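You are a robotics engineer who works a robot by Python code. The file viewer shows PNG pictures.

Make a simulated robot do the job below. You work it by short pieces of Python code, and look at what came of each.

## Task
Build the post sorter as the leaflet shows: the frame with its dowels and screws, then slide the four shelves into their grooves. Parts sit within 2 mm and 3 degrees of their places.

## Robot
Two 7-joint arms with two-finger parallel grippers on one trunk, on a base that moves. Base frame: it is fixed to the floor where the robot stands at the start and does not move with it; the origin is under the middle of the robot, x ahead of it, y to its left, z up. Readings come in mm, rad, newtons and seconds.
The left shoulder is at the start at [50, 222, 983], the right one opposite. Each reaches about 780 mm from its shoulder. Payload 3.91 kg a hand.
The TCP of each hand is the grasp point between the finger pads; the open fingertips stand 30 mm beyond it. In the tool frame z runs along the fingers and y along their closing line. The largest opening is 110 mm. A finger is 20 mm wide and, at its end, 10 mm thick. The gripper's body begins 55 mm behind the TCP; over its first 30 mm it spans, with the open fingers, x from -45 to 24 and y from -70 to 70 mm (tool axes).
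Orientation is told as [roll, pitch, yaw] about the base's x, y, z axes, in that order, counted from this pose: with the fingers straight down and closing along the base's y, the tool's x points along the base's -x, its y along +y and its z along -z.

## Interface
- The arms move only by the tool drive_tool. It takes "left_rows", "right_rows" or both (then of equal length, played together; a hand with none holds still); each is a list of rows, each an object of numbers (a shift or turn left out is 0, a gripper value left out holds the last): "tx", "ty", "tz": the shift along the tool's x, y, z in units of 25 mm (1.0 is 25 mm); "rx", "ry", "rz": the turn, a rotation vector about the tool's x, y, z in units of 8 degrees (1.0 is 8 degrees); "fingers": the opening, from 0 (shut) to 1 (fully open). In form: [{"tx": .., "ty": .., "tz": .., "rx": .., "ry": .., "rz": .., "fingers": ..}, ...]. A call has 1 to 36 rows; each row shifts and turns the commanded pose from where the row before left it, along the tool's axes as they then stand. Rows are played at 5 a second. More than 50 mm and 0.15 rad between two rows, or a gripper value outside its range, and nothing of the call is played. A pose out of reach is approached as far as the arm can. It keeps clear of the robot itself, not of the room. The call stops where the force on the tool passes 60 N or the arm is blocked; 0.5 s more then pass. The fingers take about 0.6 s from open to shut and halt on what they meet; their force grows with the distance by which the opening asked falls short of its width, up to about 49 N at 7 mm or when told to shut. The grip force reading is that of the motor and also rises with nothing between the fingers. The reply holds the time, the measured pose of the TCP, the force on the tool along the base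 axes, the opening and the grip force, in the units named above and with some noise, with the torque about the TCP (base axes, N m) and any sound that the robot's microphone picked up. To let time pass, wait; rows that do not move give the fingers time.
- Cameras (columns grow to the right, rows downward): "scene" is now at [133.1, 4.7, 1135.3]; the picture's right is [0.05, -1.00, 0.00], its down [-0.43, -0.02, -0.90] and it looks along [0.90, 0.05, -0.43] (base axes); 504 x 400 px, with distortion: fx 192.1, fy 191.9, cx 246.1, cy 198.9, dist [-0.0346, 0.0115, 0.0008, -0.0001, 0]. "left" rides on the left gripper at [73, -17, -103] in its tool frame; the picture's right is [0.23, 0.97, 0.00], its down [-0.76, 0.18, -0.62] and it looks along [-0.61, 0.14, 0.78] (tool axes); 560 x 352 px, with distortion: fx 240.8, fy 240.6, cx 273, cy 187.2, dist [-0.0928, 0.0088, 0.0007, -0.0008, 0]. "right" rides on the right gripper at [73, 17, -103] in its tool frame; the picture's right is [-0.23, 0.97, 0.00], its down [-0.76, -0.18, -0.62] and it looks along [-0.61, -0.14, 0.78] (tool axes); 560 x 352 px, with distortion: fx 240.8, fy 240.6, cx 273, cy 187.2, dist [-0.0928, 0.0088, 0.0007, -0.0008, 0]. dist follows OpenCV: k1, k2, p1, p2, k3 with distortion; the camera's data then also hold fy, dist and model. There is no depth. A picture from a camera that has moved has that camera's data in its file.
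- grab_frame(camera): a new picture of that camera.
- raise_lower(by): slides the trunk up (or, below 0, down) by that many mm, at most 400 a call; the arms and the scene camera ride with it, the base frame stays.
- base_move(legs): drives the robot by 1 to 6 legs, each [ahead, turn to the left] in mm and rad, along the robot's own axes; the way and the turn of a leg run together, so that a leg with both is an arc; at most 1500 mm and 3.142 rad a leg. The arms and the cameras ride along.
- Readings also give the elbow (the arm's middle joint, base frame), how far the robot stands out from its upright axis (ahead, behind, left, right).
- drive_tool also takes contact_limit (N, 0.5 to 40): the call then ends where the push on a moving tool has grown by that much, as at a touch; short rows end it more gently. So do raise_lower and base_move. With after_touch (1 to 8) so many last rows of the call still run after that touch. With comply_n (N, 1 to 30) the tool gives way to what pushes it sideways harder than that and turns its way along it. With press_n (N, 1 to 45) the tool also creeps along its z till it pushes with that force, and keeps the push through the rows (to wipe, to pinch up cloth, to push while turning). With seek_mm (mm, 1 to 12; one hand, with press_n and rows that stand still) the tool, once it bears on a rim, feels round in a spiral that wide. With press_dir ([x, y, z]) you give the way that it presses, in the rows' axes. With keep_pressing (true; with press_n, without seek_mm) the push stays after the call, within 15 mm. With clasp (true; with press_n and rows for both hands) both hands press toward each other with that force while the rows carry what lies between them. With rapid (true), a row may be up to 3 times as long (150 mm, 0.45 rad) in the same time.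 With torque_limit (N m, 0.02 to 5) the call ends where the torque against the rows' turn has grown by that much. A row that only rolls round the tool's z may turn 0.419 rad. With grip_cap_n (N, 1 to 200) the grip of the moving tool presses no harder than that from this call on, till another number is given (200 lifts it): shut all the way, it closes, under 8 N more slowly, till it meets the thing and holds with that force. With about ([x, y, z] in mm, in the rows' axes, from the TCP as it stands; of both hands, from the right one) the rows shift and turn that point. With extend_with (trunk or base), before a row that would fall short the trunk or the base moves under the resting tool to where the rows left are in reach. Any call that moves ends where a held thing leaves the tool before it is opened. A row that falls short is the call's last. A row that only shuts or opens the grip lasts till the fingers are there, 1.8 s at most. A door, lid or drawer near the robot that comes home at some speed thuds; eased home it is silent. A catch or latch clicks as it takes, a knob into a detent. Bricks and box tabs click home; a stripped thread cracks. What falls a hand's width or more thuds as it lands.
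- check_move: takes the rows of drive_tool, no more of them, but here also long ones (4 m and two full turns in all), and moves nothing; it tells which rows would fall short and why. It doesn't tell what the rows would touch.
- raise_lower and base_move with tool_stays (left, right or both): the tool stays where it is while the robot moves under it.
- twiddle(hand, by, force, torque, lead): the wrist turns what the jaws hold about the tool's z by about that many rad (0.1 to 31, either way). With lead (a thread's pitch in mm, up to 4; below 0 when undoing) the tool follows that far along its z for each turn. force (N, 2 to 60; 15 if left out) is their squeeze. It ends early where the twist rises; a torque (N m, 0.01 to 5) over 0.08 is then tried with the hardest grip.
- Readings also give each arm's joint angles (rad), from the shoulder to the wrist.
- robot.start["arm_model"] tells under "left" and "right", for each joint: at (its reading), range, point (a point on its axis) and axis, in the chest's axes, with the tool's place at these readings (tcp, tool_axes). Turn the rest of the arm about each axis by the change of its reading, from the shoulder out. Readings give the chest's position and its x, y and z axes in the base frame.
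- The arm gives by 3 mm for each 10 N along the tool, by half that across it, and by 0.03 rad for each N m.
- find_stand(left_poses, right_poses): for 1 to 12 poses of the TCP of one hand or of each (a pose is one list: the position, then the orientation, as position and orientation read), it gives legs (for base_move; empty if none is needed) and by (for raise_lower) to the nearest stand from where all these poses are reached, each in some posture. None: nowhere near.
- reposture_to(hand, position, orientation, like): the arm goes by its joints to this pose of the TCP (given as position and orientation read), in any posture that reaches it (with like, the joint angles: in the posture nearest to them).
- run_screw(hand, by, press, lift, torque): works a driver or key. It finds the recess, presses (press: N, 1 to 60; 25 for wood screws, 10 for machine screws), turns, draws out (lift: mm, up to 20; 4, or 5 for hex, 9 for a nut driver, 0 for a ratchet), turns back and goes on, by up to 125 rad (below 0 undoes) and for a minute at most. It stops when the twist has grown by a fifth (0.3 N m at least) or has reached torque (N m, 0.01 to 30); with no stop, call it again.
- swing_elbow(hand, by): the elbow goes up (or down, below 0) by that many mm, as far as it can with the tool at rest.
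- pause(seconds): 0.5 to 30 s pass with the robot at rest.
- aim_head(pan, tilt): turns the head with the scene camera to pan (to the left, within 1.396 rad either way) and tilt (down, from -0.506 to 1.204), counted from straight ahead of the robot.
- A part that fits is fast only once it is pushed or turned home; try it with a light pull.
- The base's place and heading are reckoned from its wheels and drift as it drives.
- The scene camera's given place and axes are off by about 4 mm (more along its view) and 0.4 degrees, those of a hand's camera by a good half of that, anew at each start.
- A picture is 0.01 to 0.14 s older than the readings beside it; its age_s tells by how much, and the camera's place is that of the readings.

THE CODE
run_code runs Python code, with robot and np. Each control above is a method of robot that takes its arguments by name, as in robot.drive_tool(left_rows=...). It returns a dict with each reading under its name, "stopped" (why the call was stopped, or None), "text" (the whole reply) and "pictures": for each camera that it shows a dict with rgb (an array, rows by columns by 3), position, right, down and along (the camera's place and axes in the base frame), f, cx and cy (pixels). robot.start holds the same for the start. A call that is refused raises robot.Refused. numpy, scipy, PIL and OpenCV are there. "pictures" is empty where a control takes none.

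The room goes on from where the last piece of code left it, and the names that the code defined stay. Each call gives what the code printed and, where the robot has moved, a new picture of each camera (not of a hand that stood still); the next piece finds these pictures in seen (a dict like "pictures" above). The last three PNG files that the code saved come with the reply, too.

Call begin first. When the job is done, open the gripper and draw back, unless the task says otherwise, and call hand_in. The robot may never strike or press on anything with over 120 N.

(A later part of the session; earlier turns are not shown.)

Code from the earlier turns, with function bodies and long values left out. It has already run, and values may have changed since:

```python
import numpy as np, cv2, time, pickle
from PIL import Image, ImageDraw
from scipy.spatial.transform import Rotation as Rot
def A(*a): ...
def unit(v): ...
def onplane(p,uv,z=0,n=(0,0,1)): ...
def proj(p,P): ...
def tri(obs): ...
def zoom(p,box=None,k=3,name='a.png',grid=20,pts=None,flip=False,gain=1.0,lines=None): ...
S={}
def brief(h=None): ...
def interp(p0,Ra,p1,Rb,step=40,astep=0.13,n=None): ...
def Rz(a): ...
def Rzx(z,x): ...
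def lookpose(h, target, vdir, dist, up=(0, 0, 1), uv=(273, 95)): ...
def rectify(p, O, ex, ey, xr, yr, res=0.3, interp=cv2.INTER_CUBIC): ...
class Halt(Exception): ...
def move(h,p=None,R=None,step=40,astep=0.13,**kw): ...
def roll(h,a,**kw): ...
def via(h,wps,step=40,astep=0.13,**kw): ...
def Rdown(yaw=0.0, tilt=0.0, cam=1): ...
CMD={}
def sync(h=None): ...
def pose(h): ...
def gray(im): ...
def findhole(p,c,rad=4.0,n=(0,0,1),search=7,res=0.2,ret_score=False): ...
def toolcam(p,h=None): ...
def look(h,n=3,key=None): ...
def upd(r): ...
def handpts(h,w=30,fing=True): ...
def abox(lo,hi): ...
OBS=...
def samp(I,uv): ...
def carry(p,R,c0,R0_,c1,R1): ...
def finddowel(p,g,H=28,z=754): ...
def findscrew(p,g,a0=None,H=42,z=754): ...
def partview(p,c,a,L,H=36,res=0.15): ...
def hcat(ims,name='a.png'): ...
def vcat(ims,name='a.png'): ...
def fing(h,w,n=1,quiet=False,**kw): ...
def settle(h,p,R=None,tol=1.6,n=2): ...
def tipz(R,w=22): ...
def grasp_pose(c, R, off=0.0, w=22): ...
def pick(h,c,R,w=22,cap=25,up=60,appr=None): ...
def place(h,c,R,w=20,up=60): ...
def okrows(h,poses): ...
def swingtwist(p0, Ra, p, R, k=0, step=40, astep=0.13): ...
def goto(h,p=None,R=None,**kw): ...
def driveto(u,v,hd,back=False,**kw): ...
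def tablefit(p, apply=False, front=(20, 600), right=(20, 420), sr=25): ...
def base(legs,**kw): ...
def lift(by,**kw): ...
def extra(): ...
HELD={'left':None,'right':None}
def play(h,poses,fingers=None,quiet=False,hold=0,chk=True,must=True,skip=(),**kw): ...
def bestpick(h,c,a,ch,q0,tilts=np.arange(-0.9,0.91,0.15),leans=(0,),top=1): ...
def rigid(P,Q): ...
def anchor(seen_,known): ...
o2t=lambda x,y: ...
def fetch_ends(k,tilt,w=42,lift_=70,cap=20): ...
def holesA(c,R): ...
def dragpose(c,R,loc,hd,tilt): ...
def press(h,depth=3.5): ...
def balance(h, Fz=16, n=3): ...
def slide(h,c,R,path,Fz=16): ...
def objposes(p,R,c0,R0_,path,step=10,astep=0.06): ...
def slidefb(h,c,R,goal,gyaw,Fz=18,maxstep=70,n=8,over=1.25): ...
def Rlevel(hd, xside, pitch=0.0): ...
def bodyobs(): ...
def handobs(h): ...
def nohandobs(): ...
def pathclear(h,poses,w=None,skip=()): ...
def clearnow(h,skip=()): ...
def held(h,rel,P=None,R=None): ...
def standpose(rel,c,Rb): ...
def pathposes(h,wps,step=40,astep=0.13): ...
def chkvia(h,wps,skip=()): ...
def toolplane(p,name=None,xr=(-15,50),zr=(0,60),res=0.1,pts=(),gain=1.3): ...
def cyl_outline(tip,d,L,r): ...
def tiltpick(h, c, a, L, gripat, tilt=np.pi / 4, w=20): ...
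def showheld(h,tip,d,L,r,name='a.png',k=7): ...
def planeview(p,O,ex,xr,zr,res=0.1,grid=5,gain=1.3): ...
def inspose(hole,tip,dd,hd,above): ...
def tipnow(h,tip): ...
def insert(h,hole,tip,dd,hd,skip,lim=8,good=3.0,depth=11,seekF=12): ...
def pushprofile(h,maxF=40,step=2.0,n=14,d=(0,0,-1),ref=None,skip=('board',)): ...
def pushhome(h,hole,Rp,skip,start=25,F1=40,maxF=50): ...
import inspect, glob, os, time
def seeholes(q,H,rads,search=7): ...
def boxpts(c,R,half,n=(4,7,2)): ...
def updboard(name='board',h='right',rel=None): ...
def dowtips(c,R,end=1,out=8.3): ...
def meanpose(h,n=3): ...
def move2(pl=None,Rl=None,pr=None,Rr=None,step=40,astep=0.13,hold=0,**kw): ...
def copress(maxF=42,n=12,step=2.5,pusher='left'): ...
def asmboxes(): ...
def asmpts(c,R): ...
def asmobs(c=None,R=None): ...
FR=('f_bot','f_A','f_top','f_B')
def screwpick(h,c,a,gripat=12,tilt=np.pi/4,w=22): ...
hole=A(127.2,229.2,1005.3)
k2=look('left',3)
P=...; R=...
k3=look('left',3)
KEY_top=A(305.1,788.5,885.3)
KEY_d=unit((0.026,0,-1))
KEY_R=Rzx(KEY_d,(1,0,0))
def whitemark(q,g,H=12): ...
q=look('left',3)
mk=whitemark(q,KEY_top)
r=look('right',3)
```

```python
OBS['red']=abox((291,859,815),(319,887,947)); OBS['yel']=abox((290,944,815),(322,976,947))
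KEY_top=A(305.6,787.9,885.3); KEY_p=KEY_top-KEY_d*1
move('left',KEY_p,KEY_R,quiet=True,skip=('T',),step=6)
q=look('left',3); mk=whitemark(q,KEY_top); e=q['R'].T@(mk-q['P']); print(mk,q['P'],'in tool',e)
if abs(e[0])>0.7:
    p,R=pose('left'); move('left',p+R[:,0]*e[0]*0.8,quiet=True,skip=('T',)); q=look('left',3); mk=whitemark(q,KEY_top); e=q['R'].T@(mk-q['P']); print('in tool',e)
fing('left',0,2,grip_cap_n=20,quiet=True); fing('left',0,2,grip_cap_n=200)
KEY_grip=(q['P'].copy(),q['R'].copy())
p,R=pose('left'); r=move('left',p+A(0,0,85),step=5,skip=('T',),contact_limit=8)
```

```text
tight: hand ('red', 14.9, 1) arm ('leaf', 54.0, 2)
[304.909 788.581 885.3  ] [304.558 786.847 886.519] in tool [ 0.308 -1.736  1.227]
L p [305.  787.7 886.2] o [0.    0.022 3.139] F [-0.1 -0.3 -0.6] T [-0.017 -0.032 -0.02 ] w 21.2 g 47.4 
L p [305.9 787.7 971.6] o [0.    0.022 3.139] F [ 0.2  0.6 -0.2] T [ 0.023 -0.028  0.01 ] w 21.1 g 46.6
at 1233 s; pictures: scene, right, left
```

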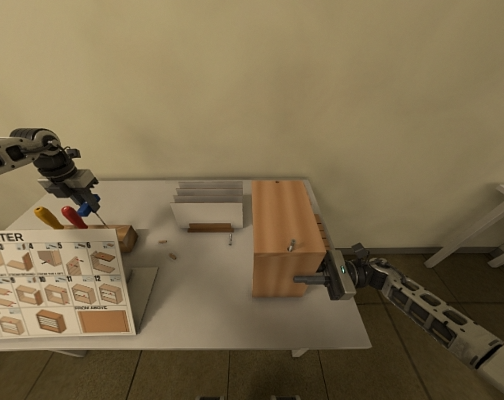

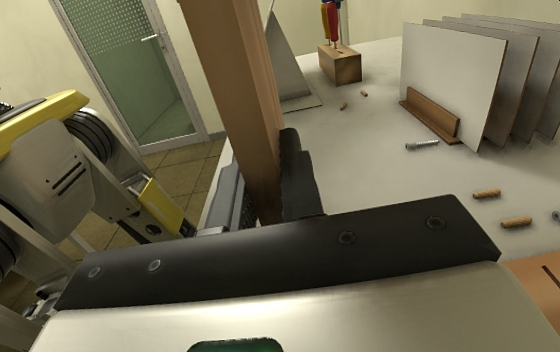

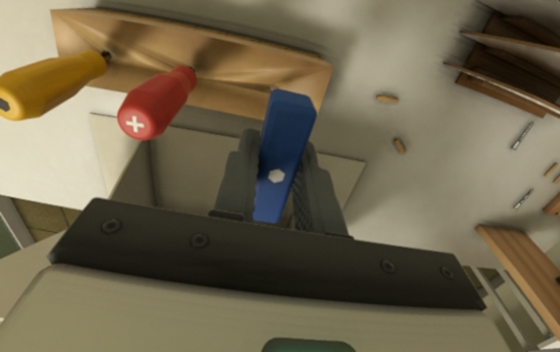

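```python
del OBS['T']
HELD['left']=np.array([[0,0,z] for z in(40,70,100,125)]+[[38,0,20],[-38,0,20]],float)
via('left',[(A(305,740,1010),KEY_R),(A(260,520,1010),Rdown(0,0,1)),(A(240,440,930),Rdown(0,0,1))])
r=look('right',3); l=look('left',2)
L=[proj(r,np.array([l['P']+l['R']@A(0,0,z) for z in(0,140)]))]
zoom(r,(330,0,440,100),k=8,gain=1.3,pts=proj(r,np.array([l['P']+l['R']@A(0,0,z) for z in(60,80,100,120)])))
```

```text
L p [240.6 441.  929.5] o [-0.008 -0.004  3.14 ] F [-1.1  0.2 -0.7] T [-0.012  0.019 -0.01 ] w 21.1 g 47.0
at 1238 s; pictures: scene, left, a.png
```

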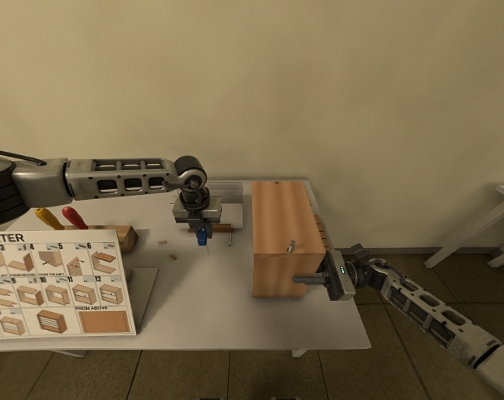

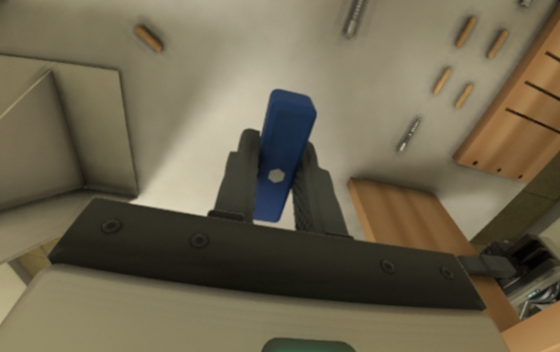

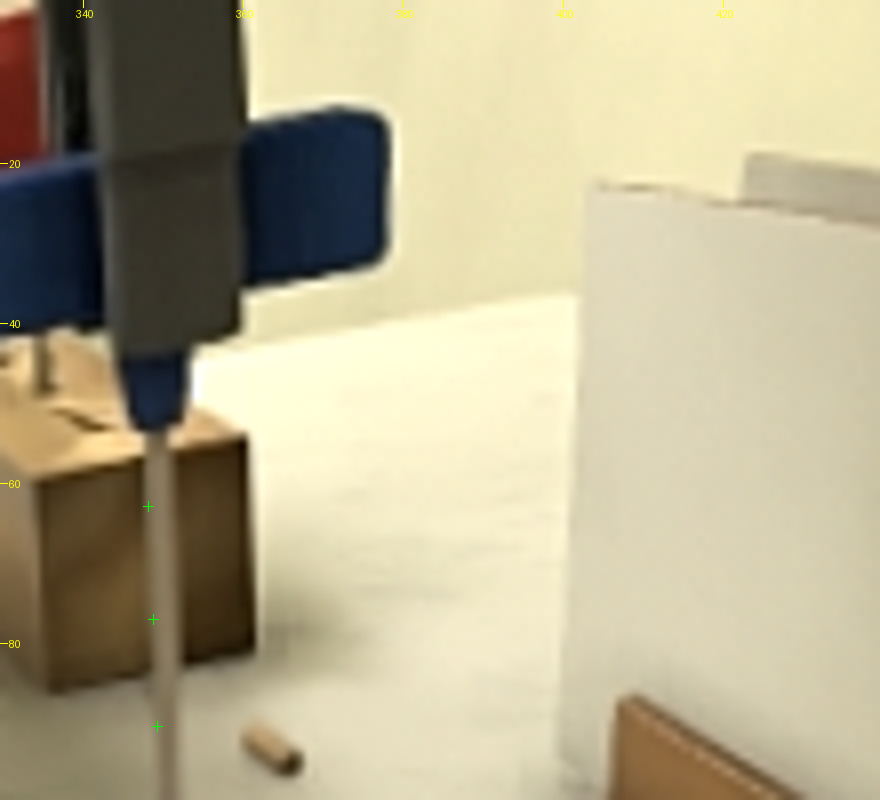

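```python
ims=[]; KO=[]
for k in range(3):
    if k: roll('left',np.pi/2,quiet=True)
    r=look('right',3); l=look('left',1); KO.append((r,l))
    O=l['P']+l['R']@A(0,0,140); vd=unit((O-r['position'])*A(1,1,0)); ex=np.cross(vd,(0,0,1))
    ims.append(planeview(r,O,ex,(-15,15),(0,110),res=0.12))
    print(S['left_joint angles'],l['R'][:,0].round(2),ex.round(2))
hcat(ims)
```

```text
[1.461, 0.56, -1.777, 1.656, -1.689, 1.323, 1.119] [ 1. -0. -0.] [ 0.97 -0.24  0.  ]
[1.515, 0.553, -1.831, 1.663, -1.649, 1.292, -0.442] [ 0. -1. -0.] [ 0.97 -0.24  0.  ]
[1.532, 0.543, -1.873, 1.66, -1.635, 1.26, -2.007] [-1. -0.  0.] [ 0.97 -0.24  0.  ]
at 1245 s; pictures: scene, right, left, a.png
```

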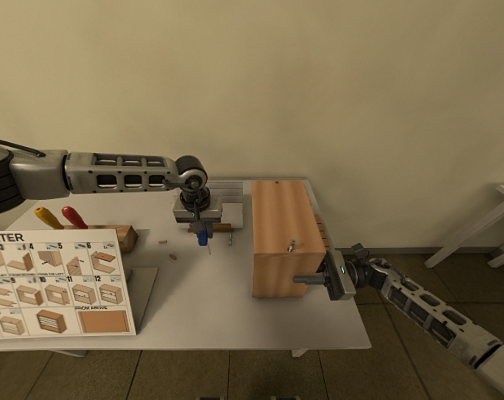

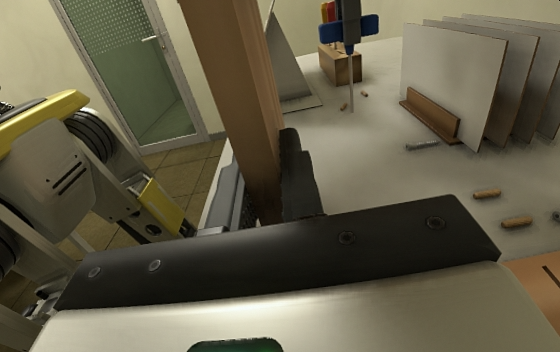

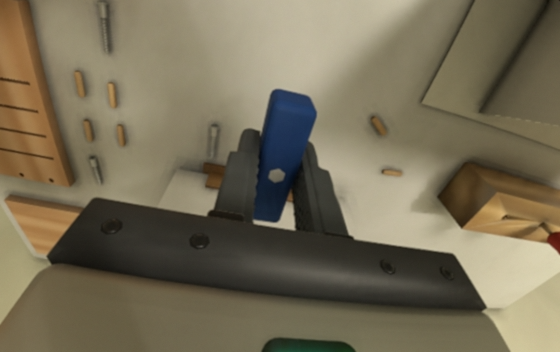

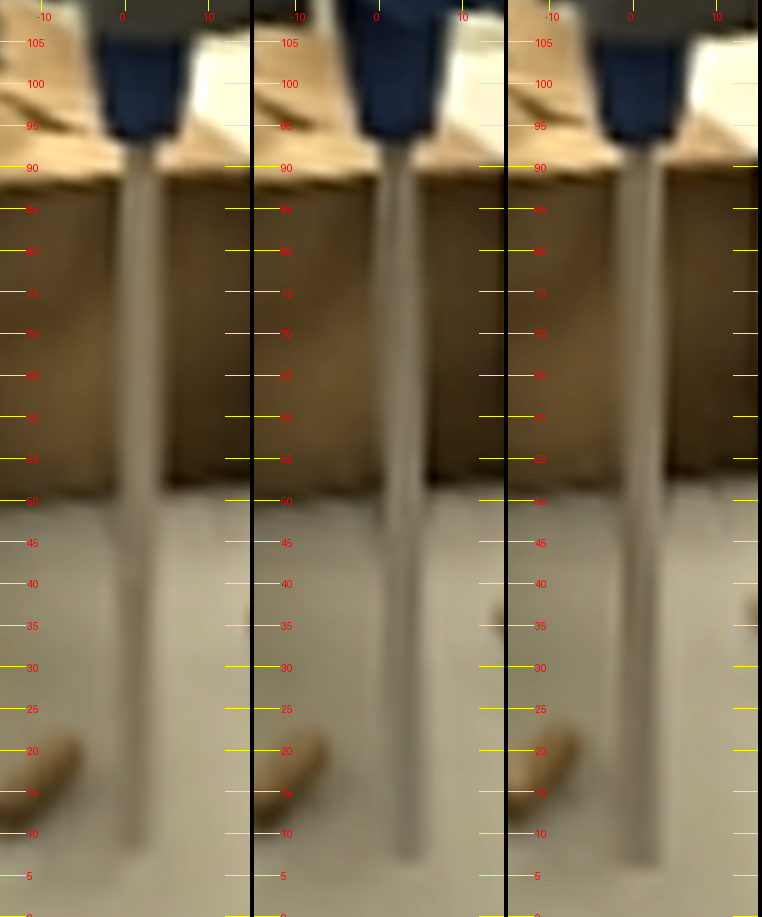

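```python
def shaftoff(r,l,zs=(115,130)):
    O=l['P']+l['R']@A(0,0,133); vd=unit((O-r['position'])*A(1,1,0)); ex=np.cross(vd,(0,0,1))
    im=gray(rectify(r,l['P'],ex,l['R'][:,2],(-9,9.01),zs,0.1)).mean(0); w=np.clip(im-(im.max()+min(im[:15].mean(),im[-15:].mean()))/2,0,None)
    return (w*np.linspace(-9,9,len(w))).sum()/w.sum(), l['R'].T@ex
p,R=pose('left'); move('left',p+A(0,0,52),quiet=True)
Ms=[];ims=[]
for k in range(4):
    if k: roll('left',-np.pi/2,quiet=True)
    for j in range(2):
        r=look('right',2); l=look('left',1); o,e=shaftoff(r,l); Ms.append((o,e[0],e[1])); print(round(o,2),e.round(2))
    O=l['P']+l['R']@A(0,0,140); vd=unit((O-r['position'])*A(1,1,0)); ims.append(planeview(r,O,np.cross(vd,(0,0,1)),(-15,15),(0,50),res=0.12))
Ms=np.array(Ms); x,res,_,_=np.linalg.lstsq(np.c_[Ms[:,1:],np.ones(len(Ms))],Ms[:,0],rcond=None); print(x,res,S['left_joint angles'])
hcat(ims)
```

```text
1.99 [-0.97 -0.24 -0.  ]
2.1 [-0.97 -0.24 -0.  ]
3.01 [ 0.24 -0.97  0.  ]
3.17 [ 0.24 -0.97  0.  ]
1.45 [ 0.97  0.24 -0.  ]
1.38 [ 0.97  0.24 -0.  ]
-0.81 [-0.24  0.97 -0.  ]
-1.02 [-0.24  0.97 -0.  ]
[ 0.18  -2.018  1.406] [0.852] [1.635, 0.567, -1.834, 1.703, -1.543, 1.34, 2.691]
at 1260 s; pictures: scene, right, left, a.png
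```

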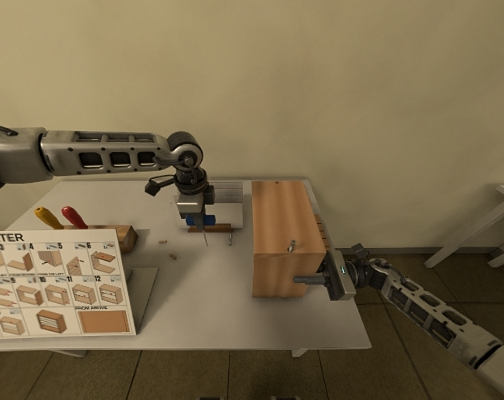

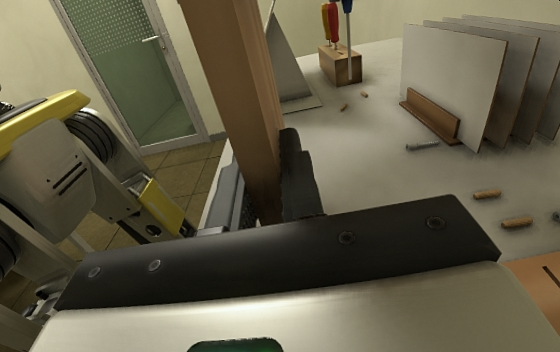

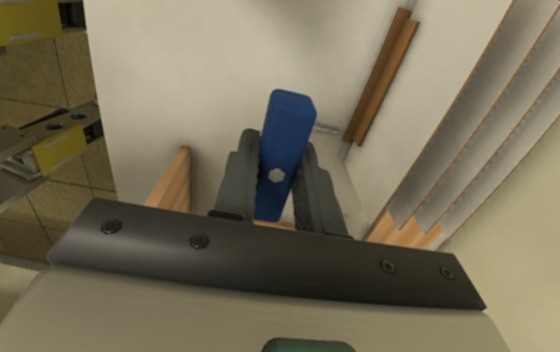

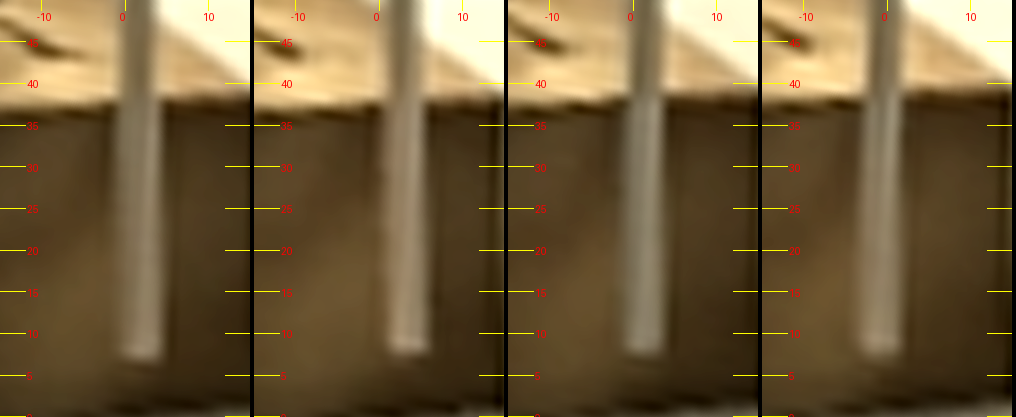

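```python
KT=A(0.2,-2.1,132.5)
p,R=pose('left'); move('left',A(225,450,1100),quiet=True); roll('left',np.pi/2,quiet=True)
Rs=Rdown(-0.8,0,1)
move('left',A(200,420,1215),Rs,quiet=True)
head=A(127.3,227.8,1037)
via('left',[(head+A(0,0,40)-Rs@KT,Rs)],quiet=True); move('left',head+A(0,0,8)-Rs@KT,Rs,step=10)
print(S['left_joint angles'],S['left_elbow'])
upd(robot.aim_head(pan=-0.25,tilt=0.75)); s=look('scene',5); l=look('left',2); t=l['P']+l['R']@KT; print(t)
m=proj(s,head).astype(int); zoom(s,(m[0]-20,m[1]-25,m[0]+20,m[1]+20),k=18,pts=proj(s,np.array([head,t,hole])),gain=1.4,grid=10)
```

```text
L p [ 125.4  227.4 1177.2] o [ 0.002 -0.004  2.344] F [-0.3 -0.4 -0.7] T [ 0.007  0.031 -0.03 ] w 21.1 g 46.8 
[1.977, -0.021, -1.518, 1.55, -1.161, 1.621, 0.792] [ 116.  516. 1345.]
[ 126.061  228.526 1044.693]
at 1271 s; pictures: scene, right, left, a.png
```

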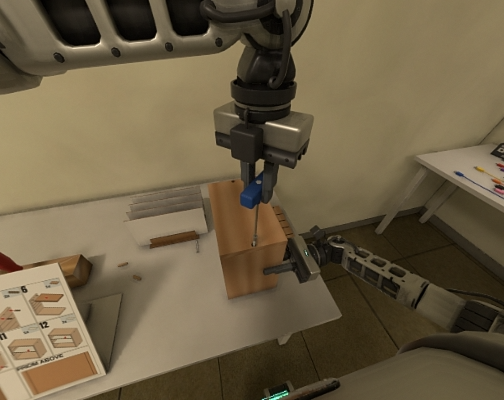

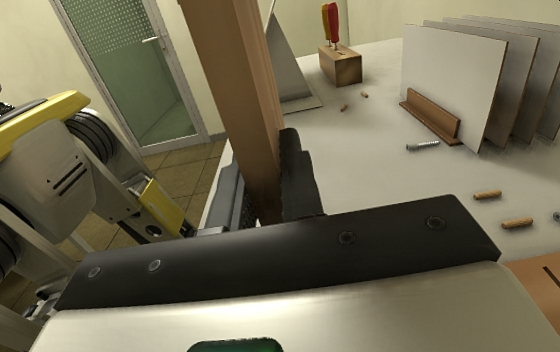

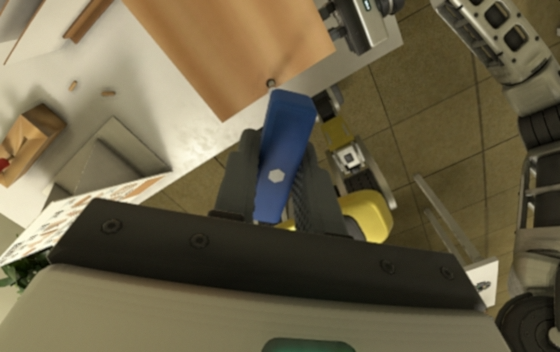

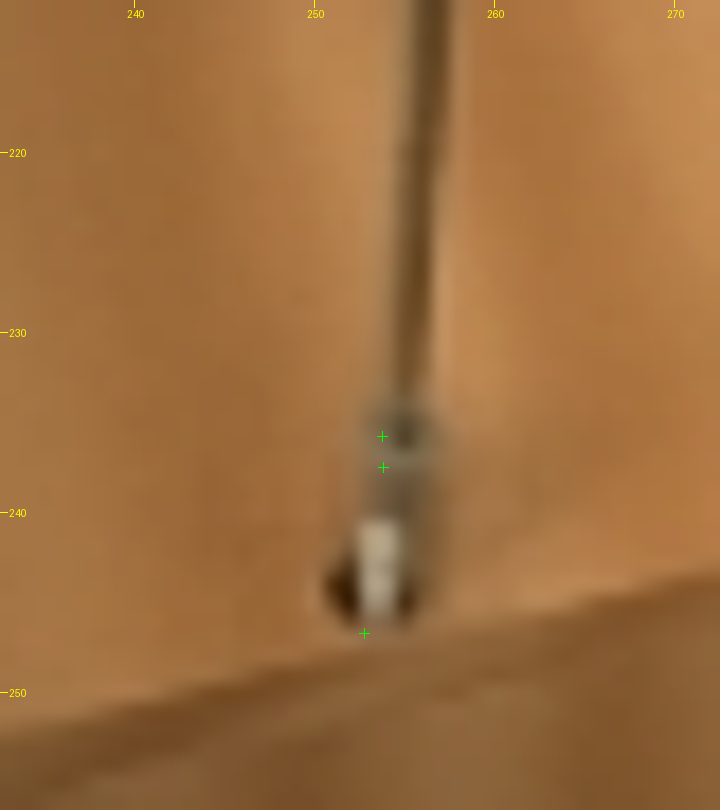

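```python
p,R=pose('left'); move('left',p+A(0.9,-0.5,-2),quiet=True)
src='''
def screw(h,by,press=25,lift=5,torque=3.0):
    t0=S['t'] if 't' in S else 0
    r=upd(robot.run_screw(hand=h,by=float(by),press=float(press),lift=float(lift),torque=float(torque))); print('stopped:',r['stopped']); extra(); sync(h); brief(); t=tipnow(h,KT); print('tip',t.round(1),'J',S[h+'_joint angles']); return r
'''
open('lib24.py','a').write(src); exec(src)
r=screw('left',15)
print([ (k,v) for k,v in r.items() if not k.startswith(('left','right','text','pictures'))])
```

```text
stopped: None
  >> turned: 8.395
L p [ 127.2  229.8 1166.5] o [ 0.017 -0.007 -0.911] F [-0.6  0.  -0.4] T [ 0.034 -0.037 -0.02 ] w 21.0 g 46.1 
R p [129.8 174.1 887.3] o [2.473 1.55  0.91 ] F [-1.3 -0.  -2. ] T [0.206 0.544 0.14 ] w 14.8 g 48.9 
tip [ 127.8  229.3 1034. ] J [1.806, -0.031, -1.374, 1.585, -1.346, 1.759, -2.393]
[('stopped', None), ('t', 1326.8), ('trunk travel left (down, up)', [-469.0, 14.0]), ('robot x, y, heading', [472.8, 171.6, -0.102]), ('stands out', [397.0, 293.0, 293.0, 483.0]), ('chest position', [470.3, 169.1, 1226.2]), ('chest axes', [[0.995, -0.0996, -0.0002], [0.0996, 0.995, 0.0], [0.0002, 0.0, 1.0]]), ('head pan, tilt', [-0.248, 0.75]), ('stops so far', '2, the hardest at 89 N'), ('turned', 8.395)]
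at 1327 s; pictures: scene, left
```

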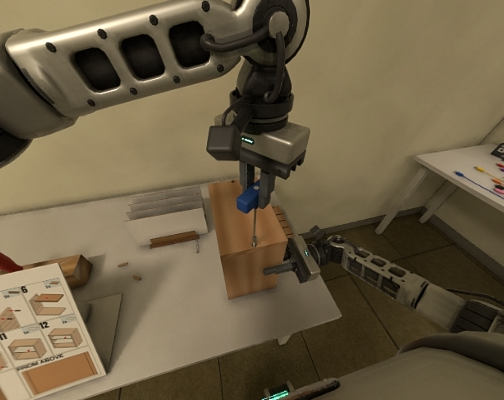

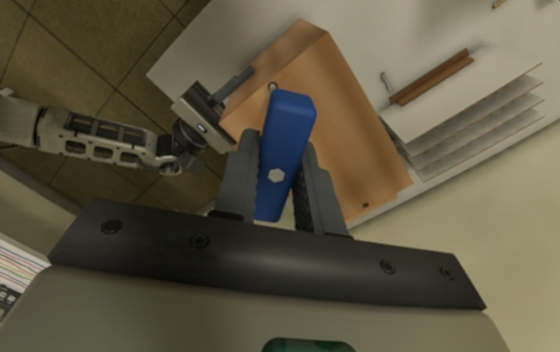

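```python
s=look('scene',5); l=look('left',2); t=l['P']+l['R']@KT; print(t)
m=proj(s,head).astype(int); a=zoom(s,(m[0]-20,m[1]-25,m[0]+20,m[1]+20),k=14,pts=proj(s,np.array([head,t,hole])),gain=1.4,grid=10,name=None)
m=proj(l,hole).astype(int); b=zoom(l,(m[0]-20,m[1]-20,m[0]+20,m[1]+25),k=14,pts=proj(l,np.array([head,t,hole])),gain=1.2,grid=10,name=None)
hcat([a,b])
```

```text
[ 125.612  227.943 1035.247]
at 1328 s; pictures: scene, a.png
```

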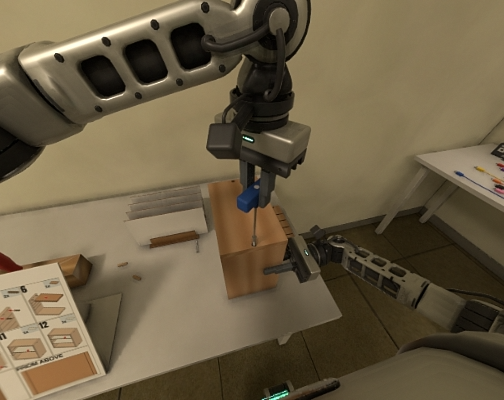

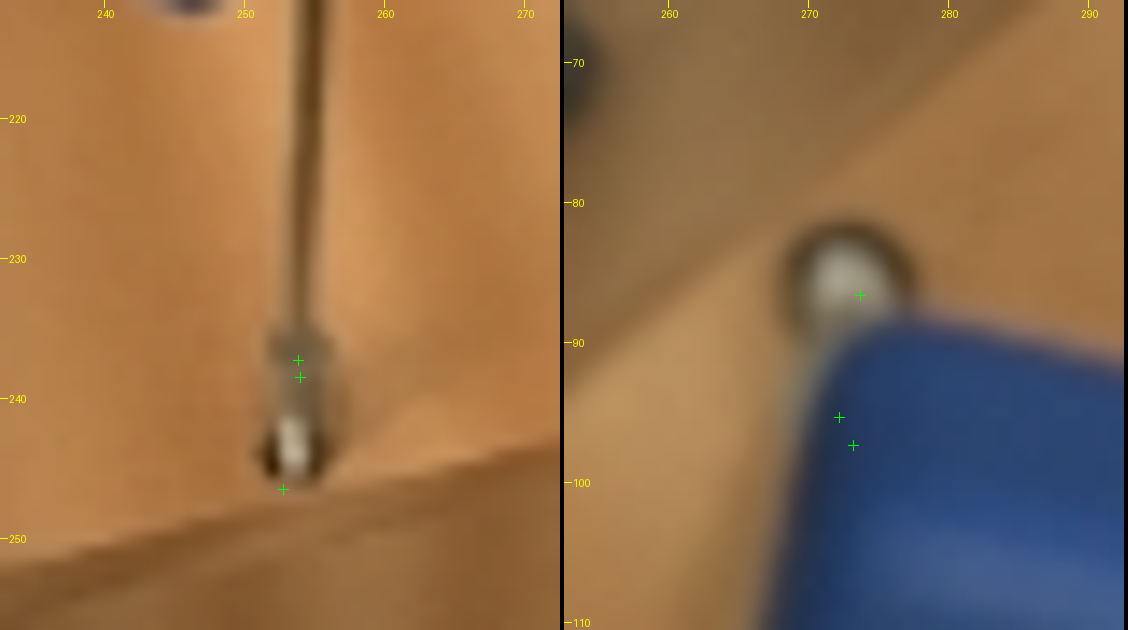

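```python
src='''
def upright(h,up=3.0,xy=None,axis=(0,0,-1)):
    P,Rm=meanpose(h,2); t=P+Rm@KT; R=Rzx(axis,Rm[:,0]); CMD[h]=[P,Rm,2]
    if xy is not None: t=A(xy[0],xy[1],t[2])
    move(h,t-unit(axis)*up-R@KT,R,quiet=True,step=10,skip=FR); return t
'''
open('lib24.py','a').write(src); exec(src)
t0=time.time(); TOT=8.4
t=upright('left',3); print(t)
r=screw('left',125); TOT+=r['turned']; print(TOT,'head should be',1037-TOT*3/6.283,time.time()-t0)
```

```text
[ 126.467  228.869 1035.285]
stopped: None
  >> turned: 7.679
L p [ 125.8  228.8 1163.7] o [ 0.014 -0.008 -0.946] F [-0.2 -0.5 -0.7] T [-0.01  -0.001  0.07 ] w 21.0 g 46.4 
R p [130.  174.1 887.3] o [2.399 1.548 0.83 ] F [-1.1  0.7 -1.1] T [-0.125  0.54   0.   ] w 14.8 g 48.6 
tip [ 126.1  228.  1031.2] J [1.791, -0.03, -1.367, 1.595, -1.36, 1.763, -2.424]
16.079 head should be 1029.3226165844342 127.66805028915405
at 1389 s; pictures: scene, right, left
```

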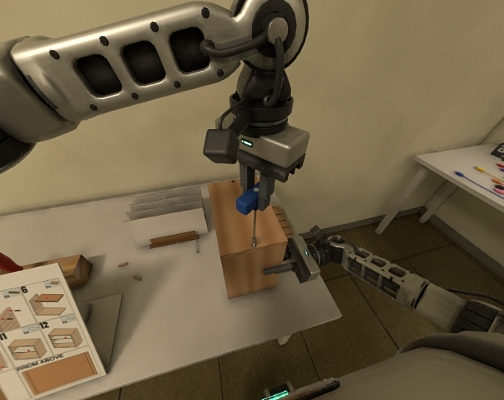

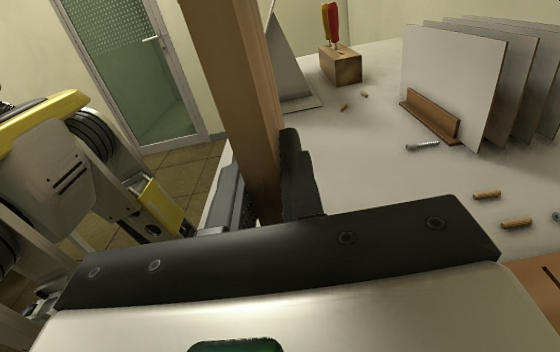

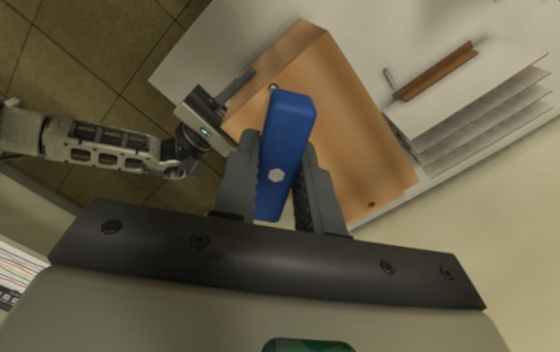

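```python
src='''
def rewind(h,J=2.3,up=4.0):
    t=upright(h,up); p,R=pose(h); t=p+R@KT; j=S[h+'_joint angles'][6]; a=(j-J)*(1 if h=='left' else -1)
    n=max(1,int(np.ceil(abs(a)/0.14))); play(h,[(t-R@Rz(a*(i+1)/n)@KT,R@Rz(a*(i+1)/n)) for i in range(n)],quiet=True,skip=FR); return t
'''
open('lib24.py','a').write(src); exec(src)
t0=time.time()
t=rewind('left',2.3,3.5); print(t,tipnow('left',KT),S['left_joint angles'])
r=screw('left',125); TOT+=r['turned']; print(TOT,'head should be',1037-TOT*3/6.283,time.time()-t0)
```

```text
[ 126.297  228.407 1034.56 ] [ 126.321  229.218 1034.494] [2.283, -0.058, -1.871, 1.576, -0.831, 1.302, 2.063]
stopped: None
  >> turned: 12.915
L p [ 128.7  230.5 1157.9] o [-0.002 -0.004 -0.891] F [-0.3  0.4 -0.5] T [-0.01  -0.001 -0.01 ] w 21.0 g 47.3 
R p [130.  174.1 887.4] o [2.339 1.548 0.771] F [ 0.2 -0.2 -1.4] T [0.22  0.505 0.08 ] w 14.8 g 49.3 
tip [ 127.1  228.8 1025.4] J [1.77, -0.023, -1.379, 1.595, -1.367, 1.747, -2.377]
28.994 head should be 1023.1559764443737 130.91006112098694
at 1451 s; pictures: scene, right, left
```

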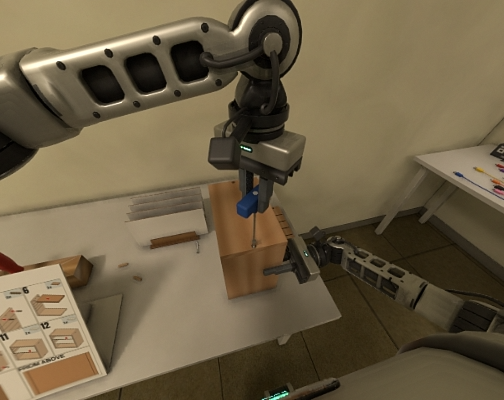

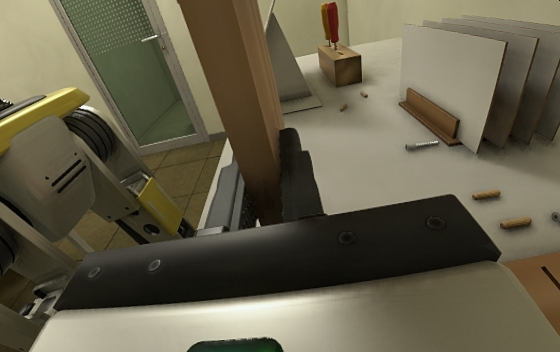

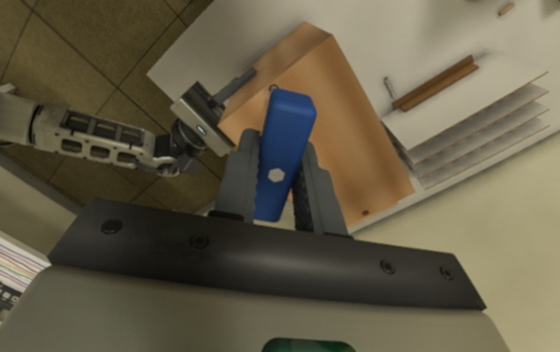

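```python
for i in range(2):
    t=rewind('left',2.3,3.5)
    r=screw('left',125); TOT+=r['turned']; print(TOT,'head should be',1037-TOT*3/6.283)
    if r['stopped'] or r['turned']<4: break
s=look('scene',4); m=proj(s,hole).astype(int); zoom(s,(m[0]-20,m[1]-25,m[0]+20,m[1]+15),k=14,gain=1.4,grid=10)
```

```text
stopped: None
  >> turned: 10.612
L p [ 127.1  231.7 1152.2] o [-0.007 -0.011 -0.939] F [ 0.2  0.9 -1. ] T [ 0.018  0.022 -0.04 ] w 21.0 g 46.5 
R p [128.8 173.6 888.6] o [2.207 1.549 0.639] F [ 0.2 -0.5 -1. ] T [0.083 0.37  0.04 ] w 14.8 g 49.1 
tip [ 125.4  228.9 1019.7] J [1.756, -0.014, -1.374, 1.611, -1.377, 1.742, -2.421]
39.606 head should be 1018.0889702371478
stopped: None
  >> turned: 13.753
L p [ 127.9  231.  1145.7] o [-0.006 -0.006 -0.775] F [ 0.1 -0.5 -0.6] T [ 0.013 -0.029  0.   ] w 21.0 g 46.2 
R p [128.9 173.7 888.6] o [2.273 1.547 0.703] F [-0.1  0.8  0.5] T [-0.289  0.473 -0.02 ] w 14.8 g 48.7 
tip [ 126.3  228.5 1013.2] J [1.766, -0.016, -1.395, 1.609, -1.367, 1.724, -2.26]
53.359 head should be 1011.5222027693777
at 1584 s; pictures: scene, right, left, a.png
```

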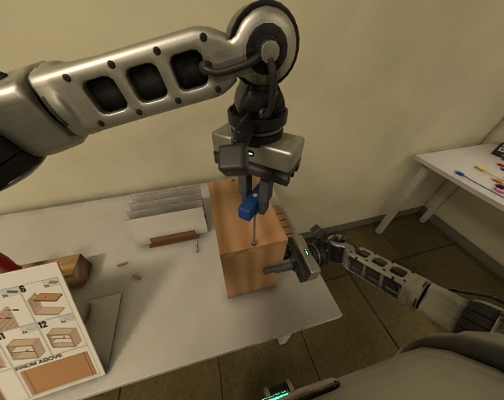

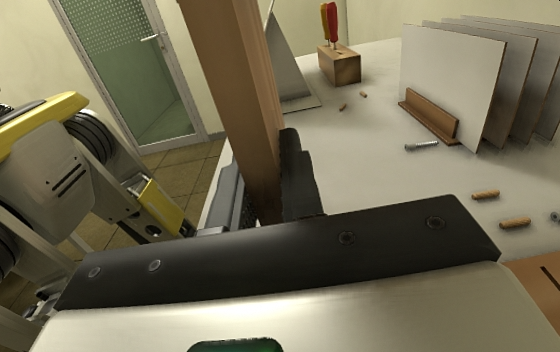

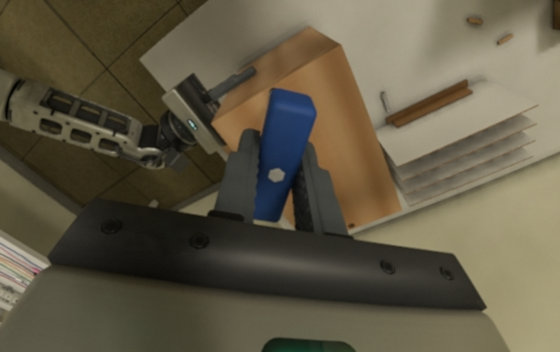

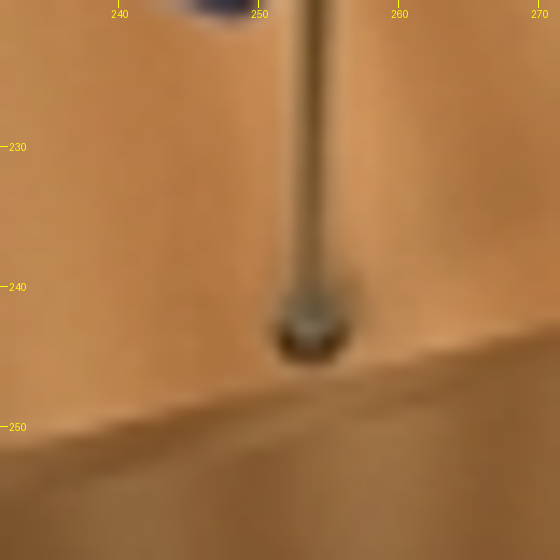

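```python
t=rewind('left',2.3,3.5)
r=screw('left',6); TOT+=r['turned']; print(TOT,'head should be',1037-TOT*3/6.283)
if not r['stopped']:
    t=rewind('left',2.3,3.5)
    r=screw('left',14,torque=2.5); TOT+=r['turned']; print(TOT,'head should be',1037-TOT*3/6.283); print(r['text'][-600:])
```

```text
stopped: None
  >> turned: 5.934
L p [ 128.   228.2 1137. ] o [-0.005 -0.012  2.907] F [-0.4 -1.6 -0.8] T [-0.164  0.034  0.02 ] w 21.0 g 46.6 
R p [128.8 173.7 888.7] o [2.178 1.545 0.606] F [ 0.7  2.3 -1.9] T [ 0.237  0.336 -0.09 ] w 14.8 g 49.4 
tip [ 127.3  231.2 1004.5] J [2.046, -0.026, -1.698, 1.59, -1.084, 1.445, 1.314]
59.293 head should be 1008.6888429094382
stopped: the bit has found no recess
  >> turned: 0.0 | stopped: the bit has found no recess
L p [ 133.6  230.4 1139.2] o [-0.004 -0.012  2.272] F [0.3 0.3 1.1] T [ 0.049  0.015 -0.03 ] w 21.0 g 46.5 STOP: the bit has found no recess
R p [128.3 173.4 888.6] o [2.295 1.55  0.725] F [1.  0.6 0.8] T [ 0.177  0.43  -0.05 ] w 14.8 g 48.9 STOP: the bit has found no recess
tip [ 134.7  233.2 1006.7] J [1.902, -0.012, -1.552, 1.58, -1.236, 1.593, 0.726]
59.293 head should be 1008.6888429094382
8]
right_mean force: [0.26, -0.03, 0.64]
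right_torque: [0.22, 0.41, -0.05]
right_grip_width: 14.8
right_grip_force: 48.9
right_joint angles: [0.066, 0.731, -0.525, 1.497, -0.735, 1.246, -1.946]
right_elbow: [507.3, -253.5, 997.4]
trunk travel left (down, up): [-465.0, 18.0]
robot x, y, heading: [472.8, 171.6, -0.102]
stands out: [429.0, 293.0, 293.0, 485.0]
chest position: [469.3, 169.1, 1222.3]
chest axes: [[0.995, -0.0996, 0.0001], [0.0996, 0.995, 0.0001], [-0.0001, 0.0, 1.0]]
head pan, tilt: [-0.248, 0.75]
stops so far: 2, the hardest at 89 N
turned: 0.0
stopped: the bit has found no recess
at 1710 s; pictures: scene, right, left
```

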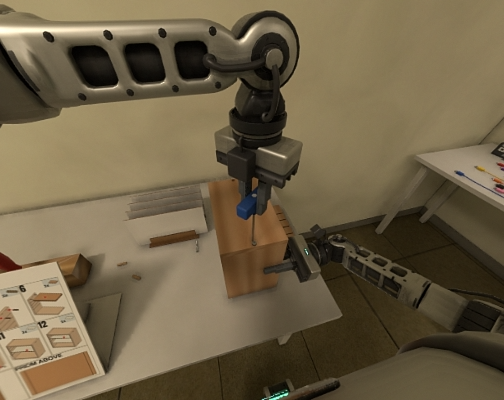

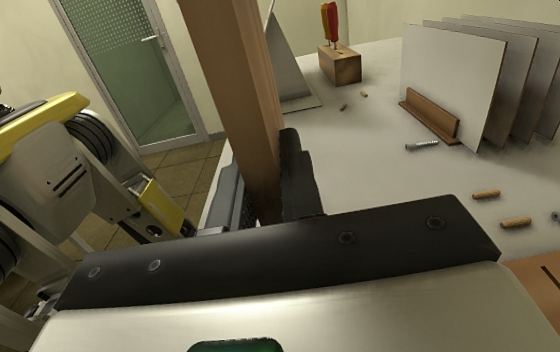

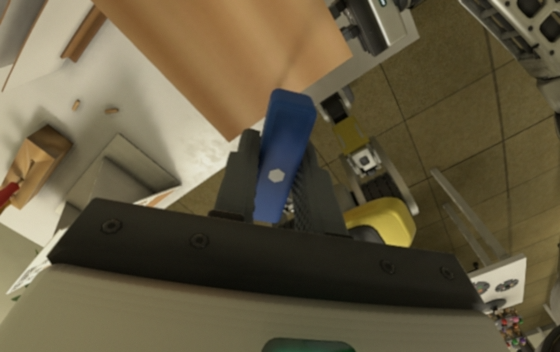

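```python
p,R=pose('left'); move('left',p+A(0,0,30),step=8,quiet=True,skip=FR)
Rs=Rdown(-0.8,0,1)
move('left',hole+A(-22,23,32)-Rs@KT,Rs,quiet=True); l=look('left',3)
print(findhole(l,hole,5.0),whitemark(toolcam(l),A(0,0,1.2)))
m=proj(l,hole).astype(int); a=zoom(l,(m[0]-20,m[1]-20,m[0]+20,m[1]+20),k=14,pts=proj(l,np.array([hole])),gain=1.2,grid=10,name=None)
s=look('scene',4); m=proj(s,hole).astype(int); b=zoom(s,(m[0]-20,m[1]-25,m[0]+20,m[1]+15),k=14,gain=1.4,grid=10,name=None); hcat([a,b])
```

```text
[ 129.278  226.832 1005.3  ] [0.417 0.033 1.2  ]
at 1713 s; pictures: scene, left, a.png
```

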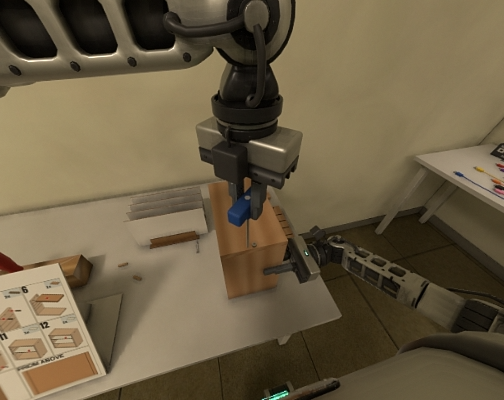

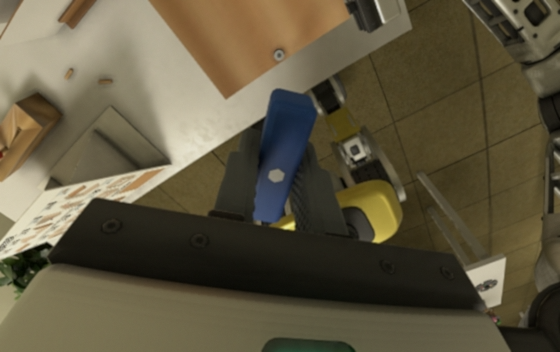

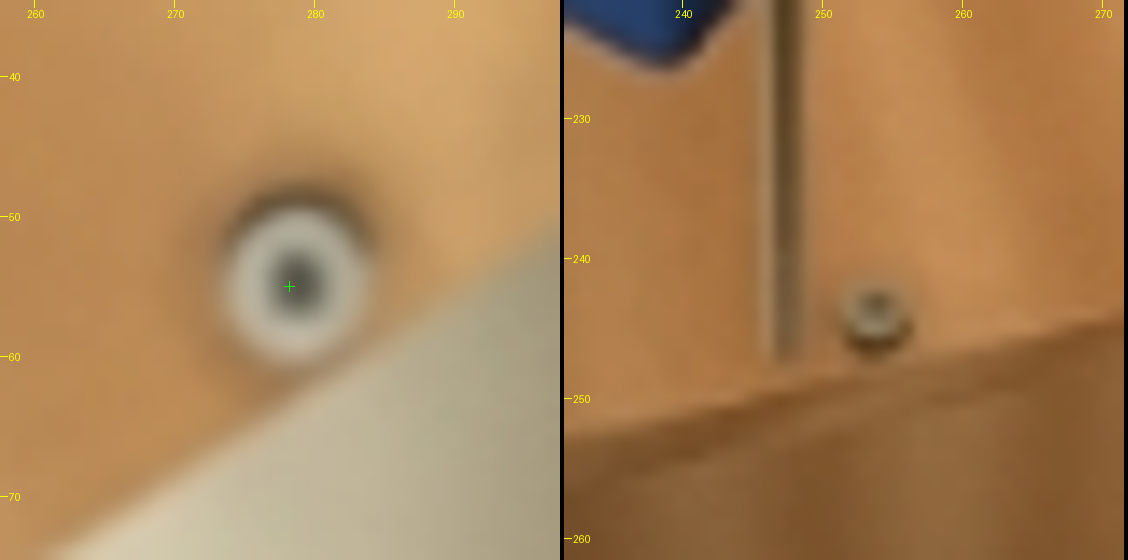

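```python
head=onplane(l,(278.7,54.8),1008.7); print(head)
src='''
def aimkey(h,head,yaw,above=6.0):
    Rs=Rdown(yaw,0,1); p,R=pose(h); t=p+R@KT; t0=A(t[0],t[1],max(t[2],head[2]+12))
    if t0[2]>t[2]+0.5: move(h,t0-R@KT,R,quiet=True,step=8,skip=FR)
    a=Rot.from_matrix(R.T@Rs).as_rotvec()[2]
    return Rs,a
def windto(h,head,J=2.3,above=6.0):
    p,R=pose(h); t=p+R@KT; t0=A(t[0],t[1],max(t[2],head[2]+above+2)); 
    if t0[2]>t[2]+0.5: move(h,t0-R@KT,R,quiet=True,step=5,skip=FR)
    R1=Rzx((0,0,-1),R[:,0]); t1=A(head[0],head[1],t0[2])
    j=S[h+'_joint angles'][6]; a=(j-J)*(1 if h=='left' else -1); n=max(1,int(np.ceil(abs(a)/0.14)))
    P=interp(t0-R@KT,R,t1-R1@KT,R1,10)+[(t1-R1@Rz(a*(i+1)/n)@KT,R1@Rz(a*(i+1)/n)) for i in range(n)]
    play(h,P,quiet=True,skip=FR); R2=P[-1][1]; move(h,A(head)+A(0,0,above)-R2@KT,R2,quiet=True,step=5,skip=FR)
    P,Rm=meanpose(h,2); e=(P+Rm@KT-head)[:2]
    if np.linalg.norm(e)>1.3:
        p,R=pose(h); move(h,p-0.7*A(e[0],e[1],0),R,quiet=True,skip=FR); P,Rm=meanpose(h,2)
    print('aim: tip',(P+Rm@KT).round(1),'head',np.round(head,1),'J7',S[h+'_joint angles'][6])
'''
open('lib24.py','a').write(src); exec(src)
head=A((head[0]+126.8)/2,(head[1]+228.9)/2,1008.7)
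windto('left',head)
r=screw('left',14,torque=2.5); TOT+=r['turned']; print(TOT,'head should be',1037-TOT*3/6.283)
```

```text
[ 127.618  228.477 1008.7  ]
aim: tip [ 127.6  228.7 1015.1] head [ 127.2  228.7 1008.7] J7 2.166
stopped: the bit has found no recess
  >> turned: 0.0 | stopped: the bit has found no recess
L p [ 133.5  227.6 1138.5] o [-0.001 -0.004  2.179] F [-0.5 -0.6 -0.4] T [-0.031  0.007  0.01 ] w 21.0 g 46.8 STOP: the bit has found no recess
R p [128.3 173.4 888.6] o [2.282 1.553 0.715] F [-0.4  0.5  0.3] T [0.134 0.466 0.   ] w 14.8 g 49.0 STOP: the bit has found no recess
tip [ 135.1  229.1 1006. ] J [1.862, -0.021, -1.525, 1.58, -1.278, 1.611, 0.648]
59.293 head should be 1008.6888429094382
at 1783 s; pictures: scene, left
```

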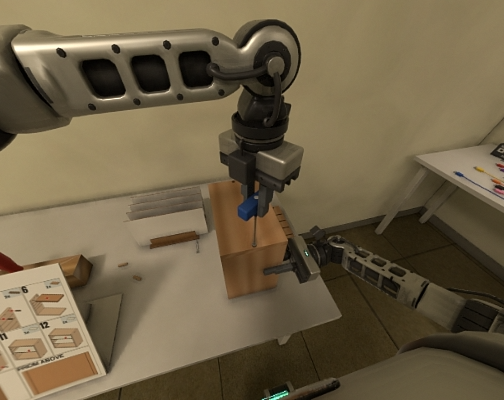

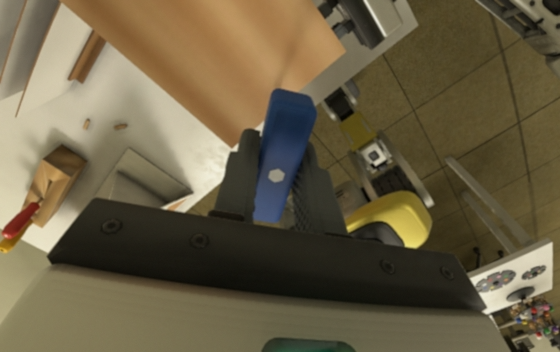

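```python
print(proj(s,l['P']+l['R']@KT),proj(s,A(127.5,228.6,1008.7)))
s2=look('scene',5); l2=look('left',3); t=l2['P']+l2['R']@KT; print(t)
m=proj(s2,hole).astype(int); b=zoom(s2,(m[0]-20,m[1]-25,m[0]+20,m[1]+15),k=12,gain=1.4,grid=10,name=None,pts=proj(s2,np.array([t,head])))
hcat([zoom(KO[0][1],(245,80,325,230),k=4,name=None),zoom(l2,(245,80,325,230),k=4,name=None),b])
```

```text
[245.259 249.585] [253.047 246.061]
[ 134.389  228.722 1006.863]
at 1784 s; pictures: scene, a.png
```

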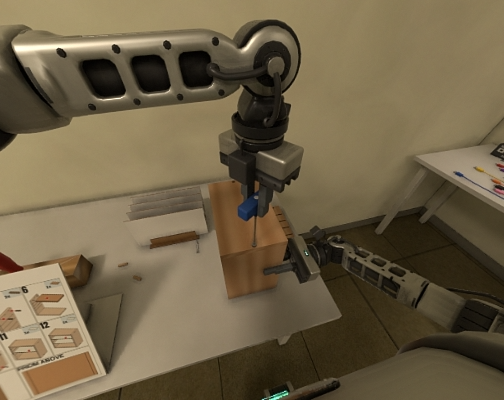

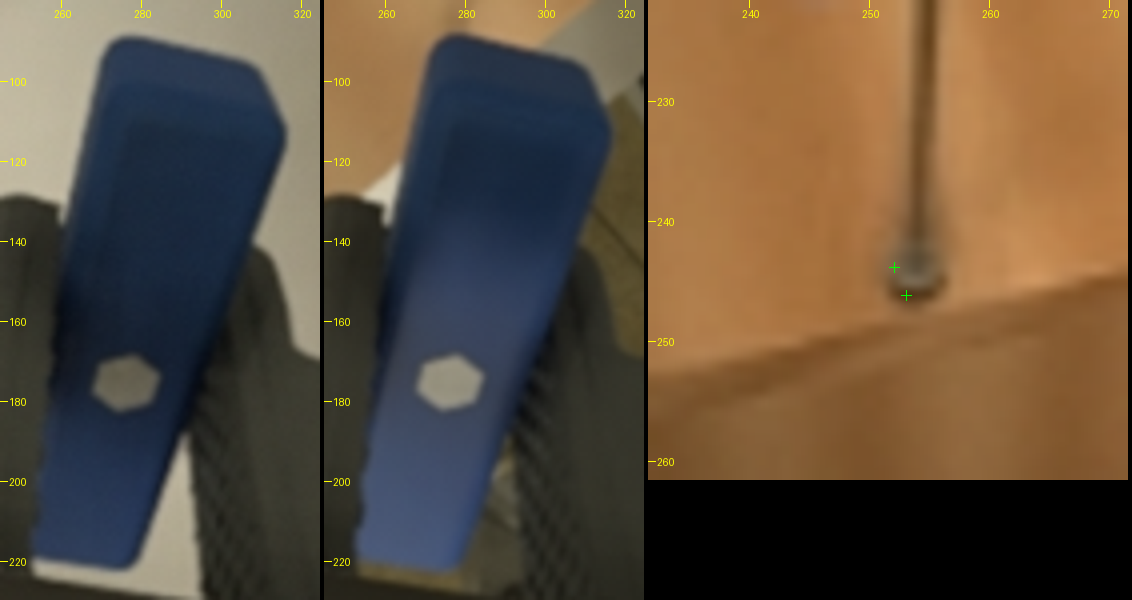

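```python
p,R=pose('left'); move('left',p+A(0,0,45),step=8,quiet=True,skip=FR)
via('left',[(A(200,420,1190),None),(A(225,450,1100),Rdown(0,0,1)),(A(240,441,982),None)],quiet=True)
print(S['left_joint angles'])
def keytip(start=1):
    j=S['left_joint angles'][6]; roll('left',(j-2.5),quiet=True); Ms=[]; ims=[]
    for k in range(4):
        if k: roll('left',np.pi/2,quiet=True)
        r=look('right',2); l=look('left',1); o,e=shaftoff(r,l); Ms.append((o,e[0],e[1]))
        O=l['P']+l['R']@A(0,0,140); vd=unit((O-r['position'])*A(1,1,0)); ims.append(planeview(r,O,np.cross(vd,(0,0,1)),(-15,15),(0,50),res=0.12))
    Ms=np.array(Ms); x,res,_,_=np.linalg.lstsq(np.c_[Ms[:,1:],np.ones(len(Ms))],Ms[:,0],rcond=None); print(Ms.round(2),x,res); hcat(ims); return x
x=keytip()
```

```text
[1.557, 0.581, -1.749, 1.712, -1.606, 1.391, 1.133]
[[-1.35 -0.04  1.  ]
 [ 1.71  1.    0.05]
 [-0.62  0.05 -1.  ]
 [-1.61 -1.   -0.05]] [ 1.674 -0.294 -0.47 ] [1.083]
at 1799 s; pictures: scene, left, a.png
```

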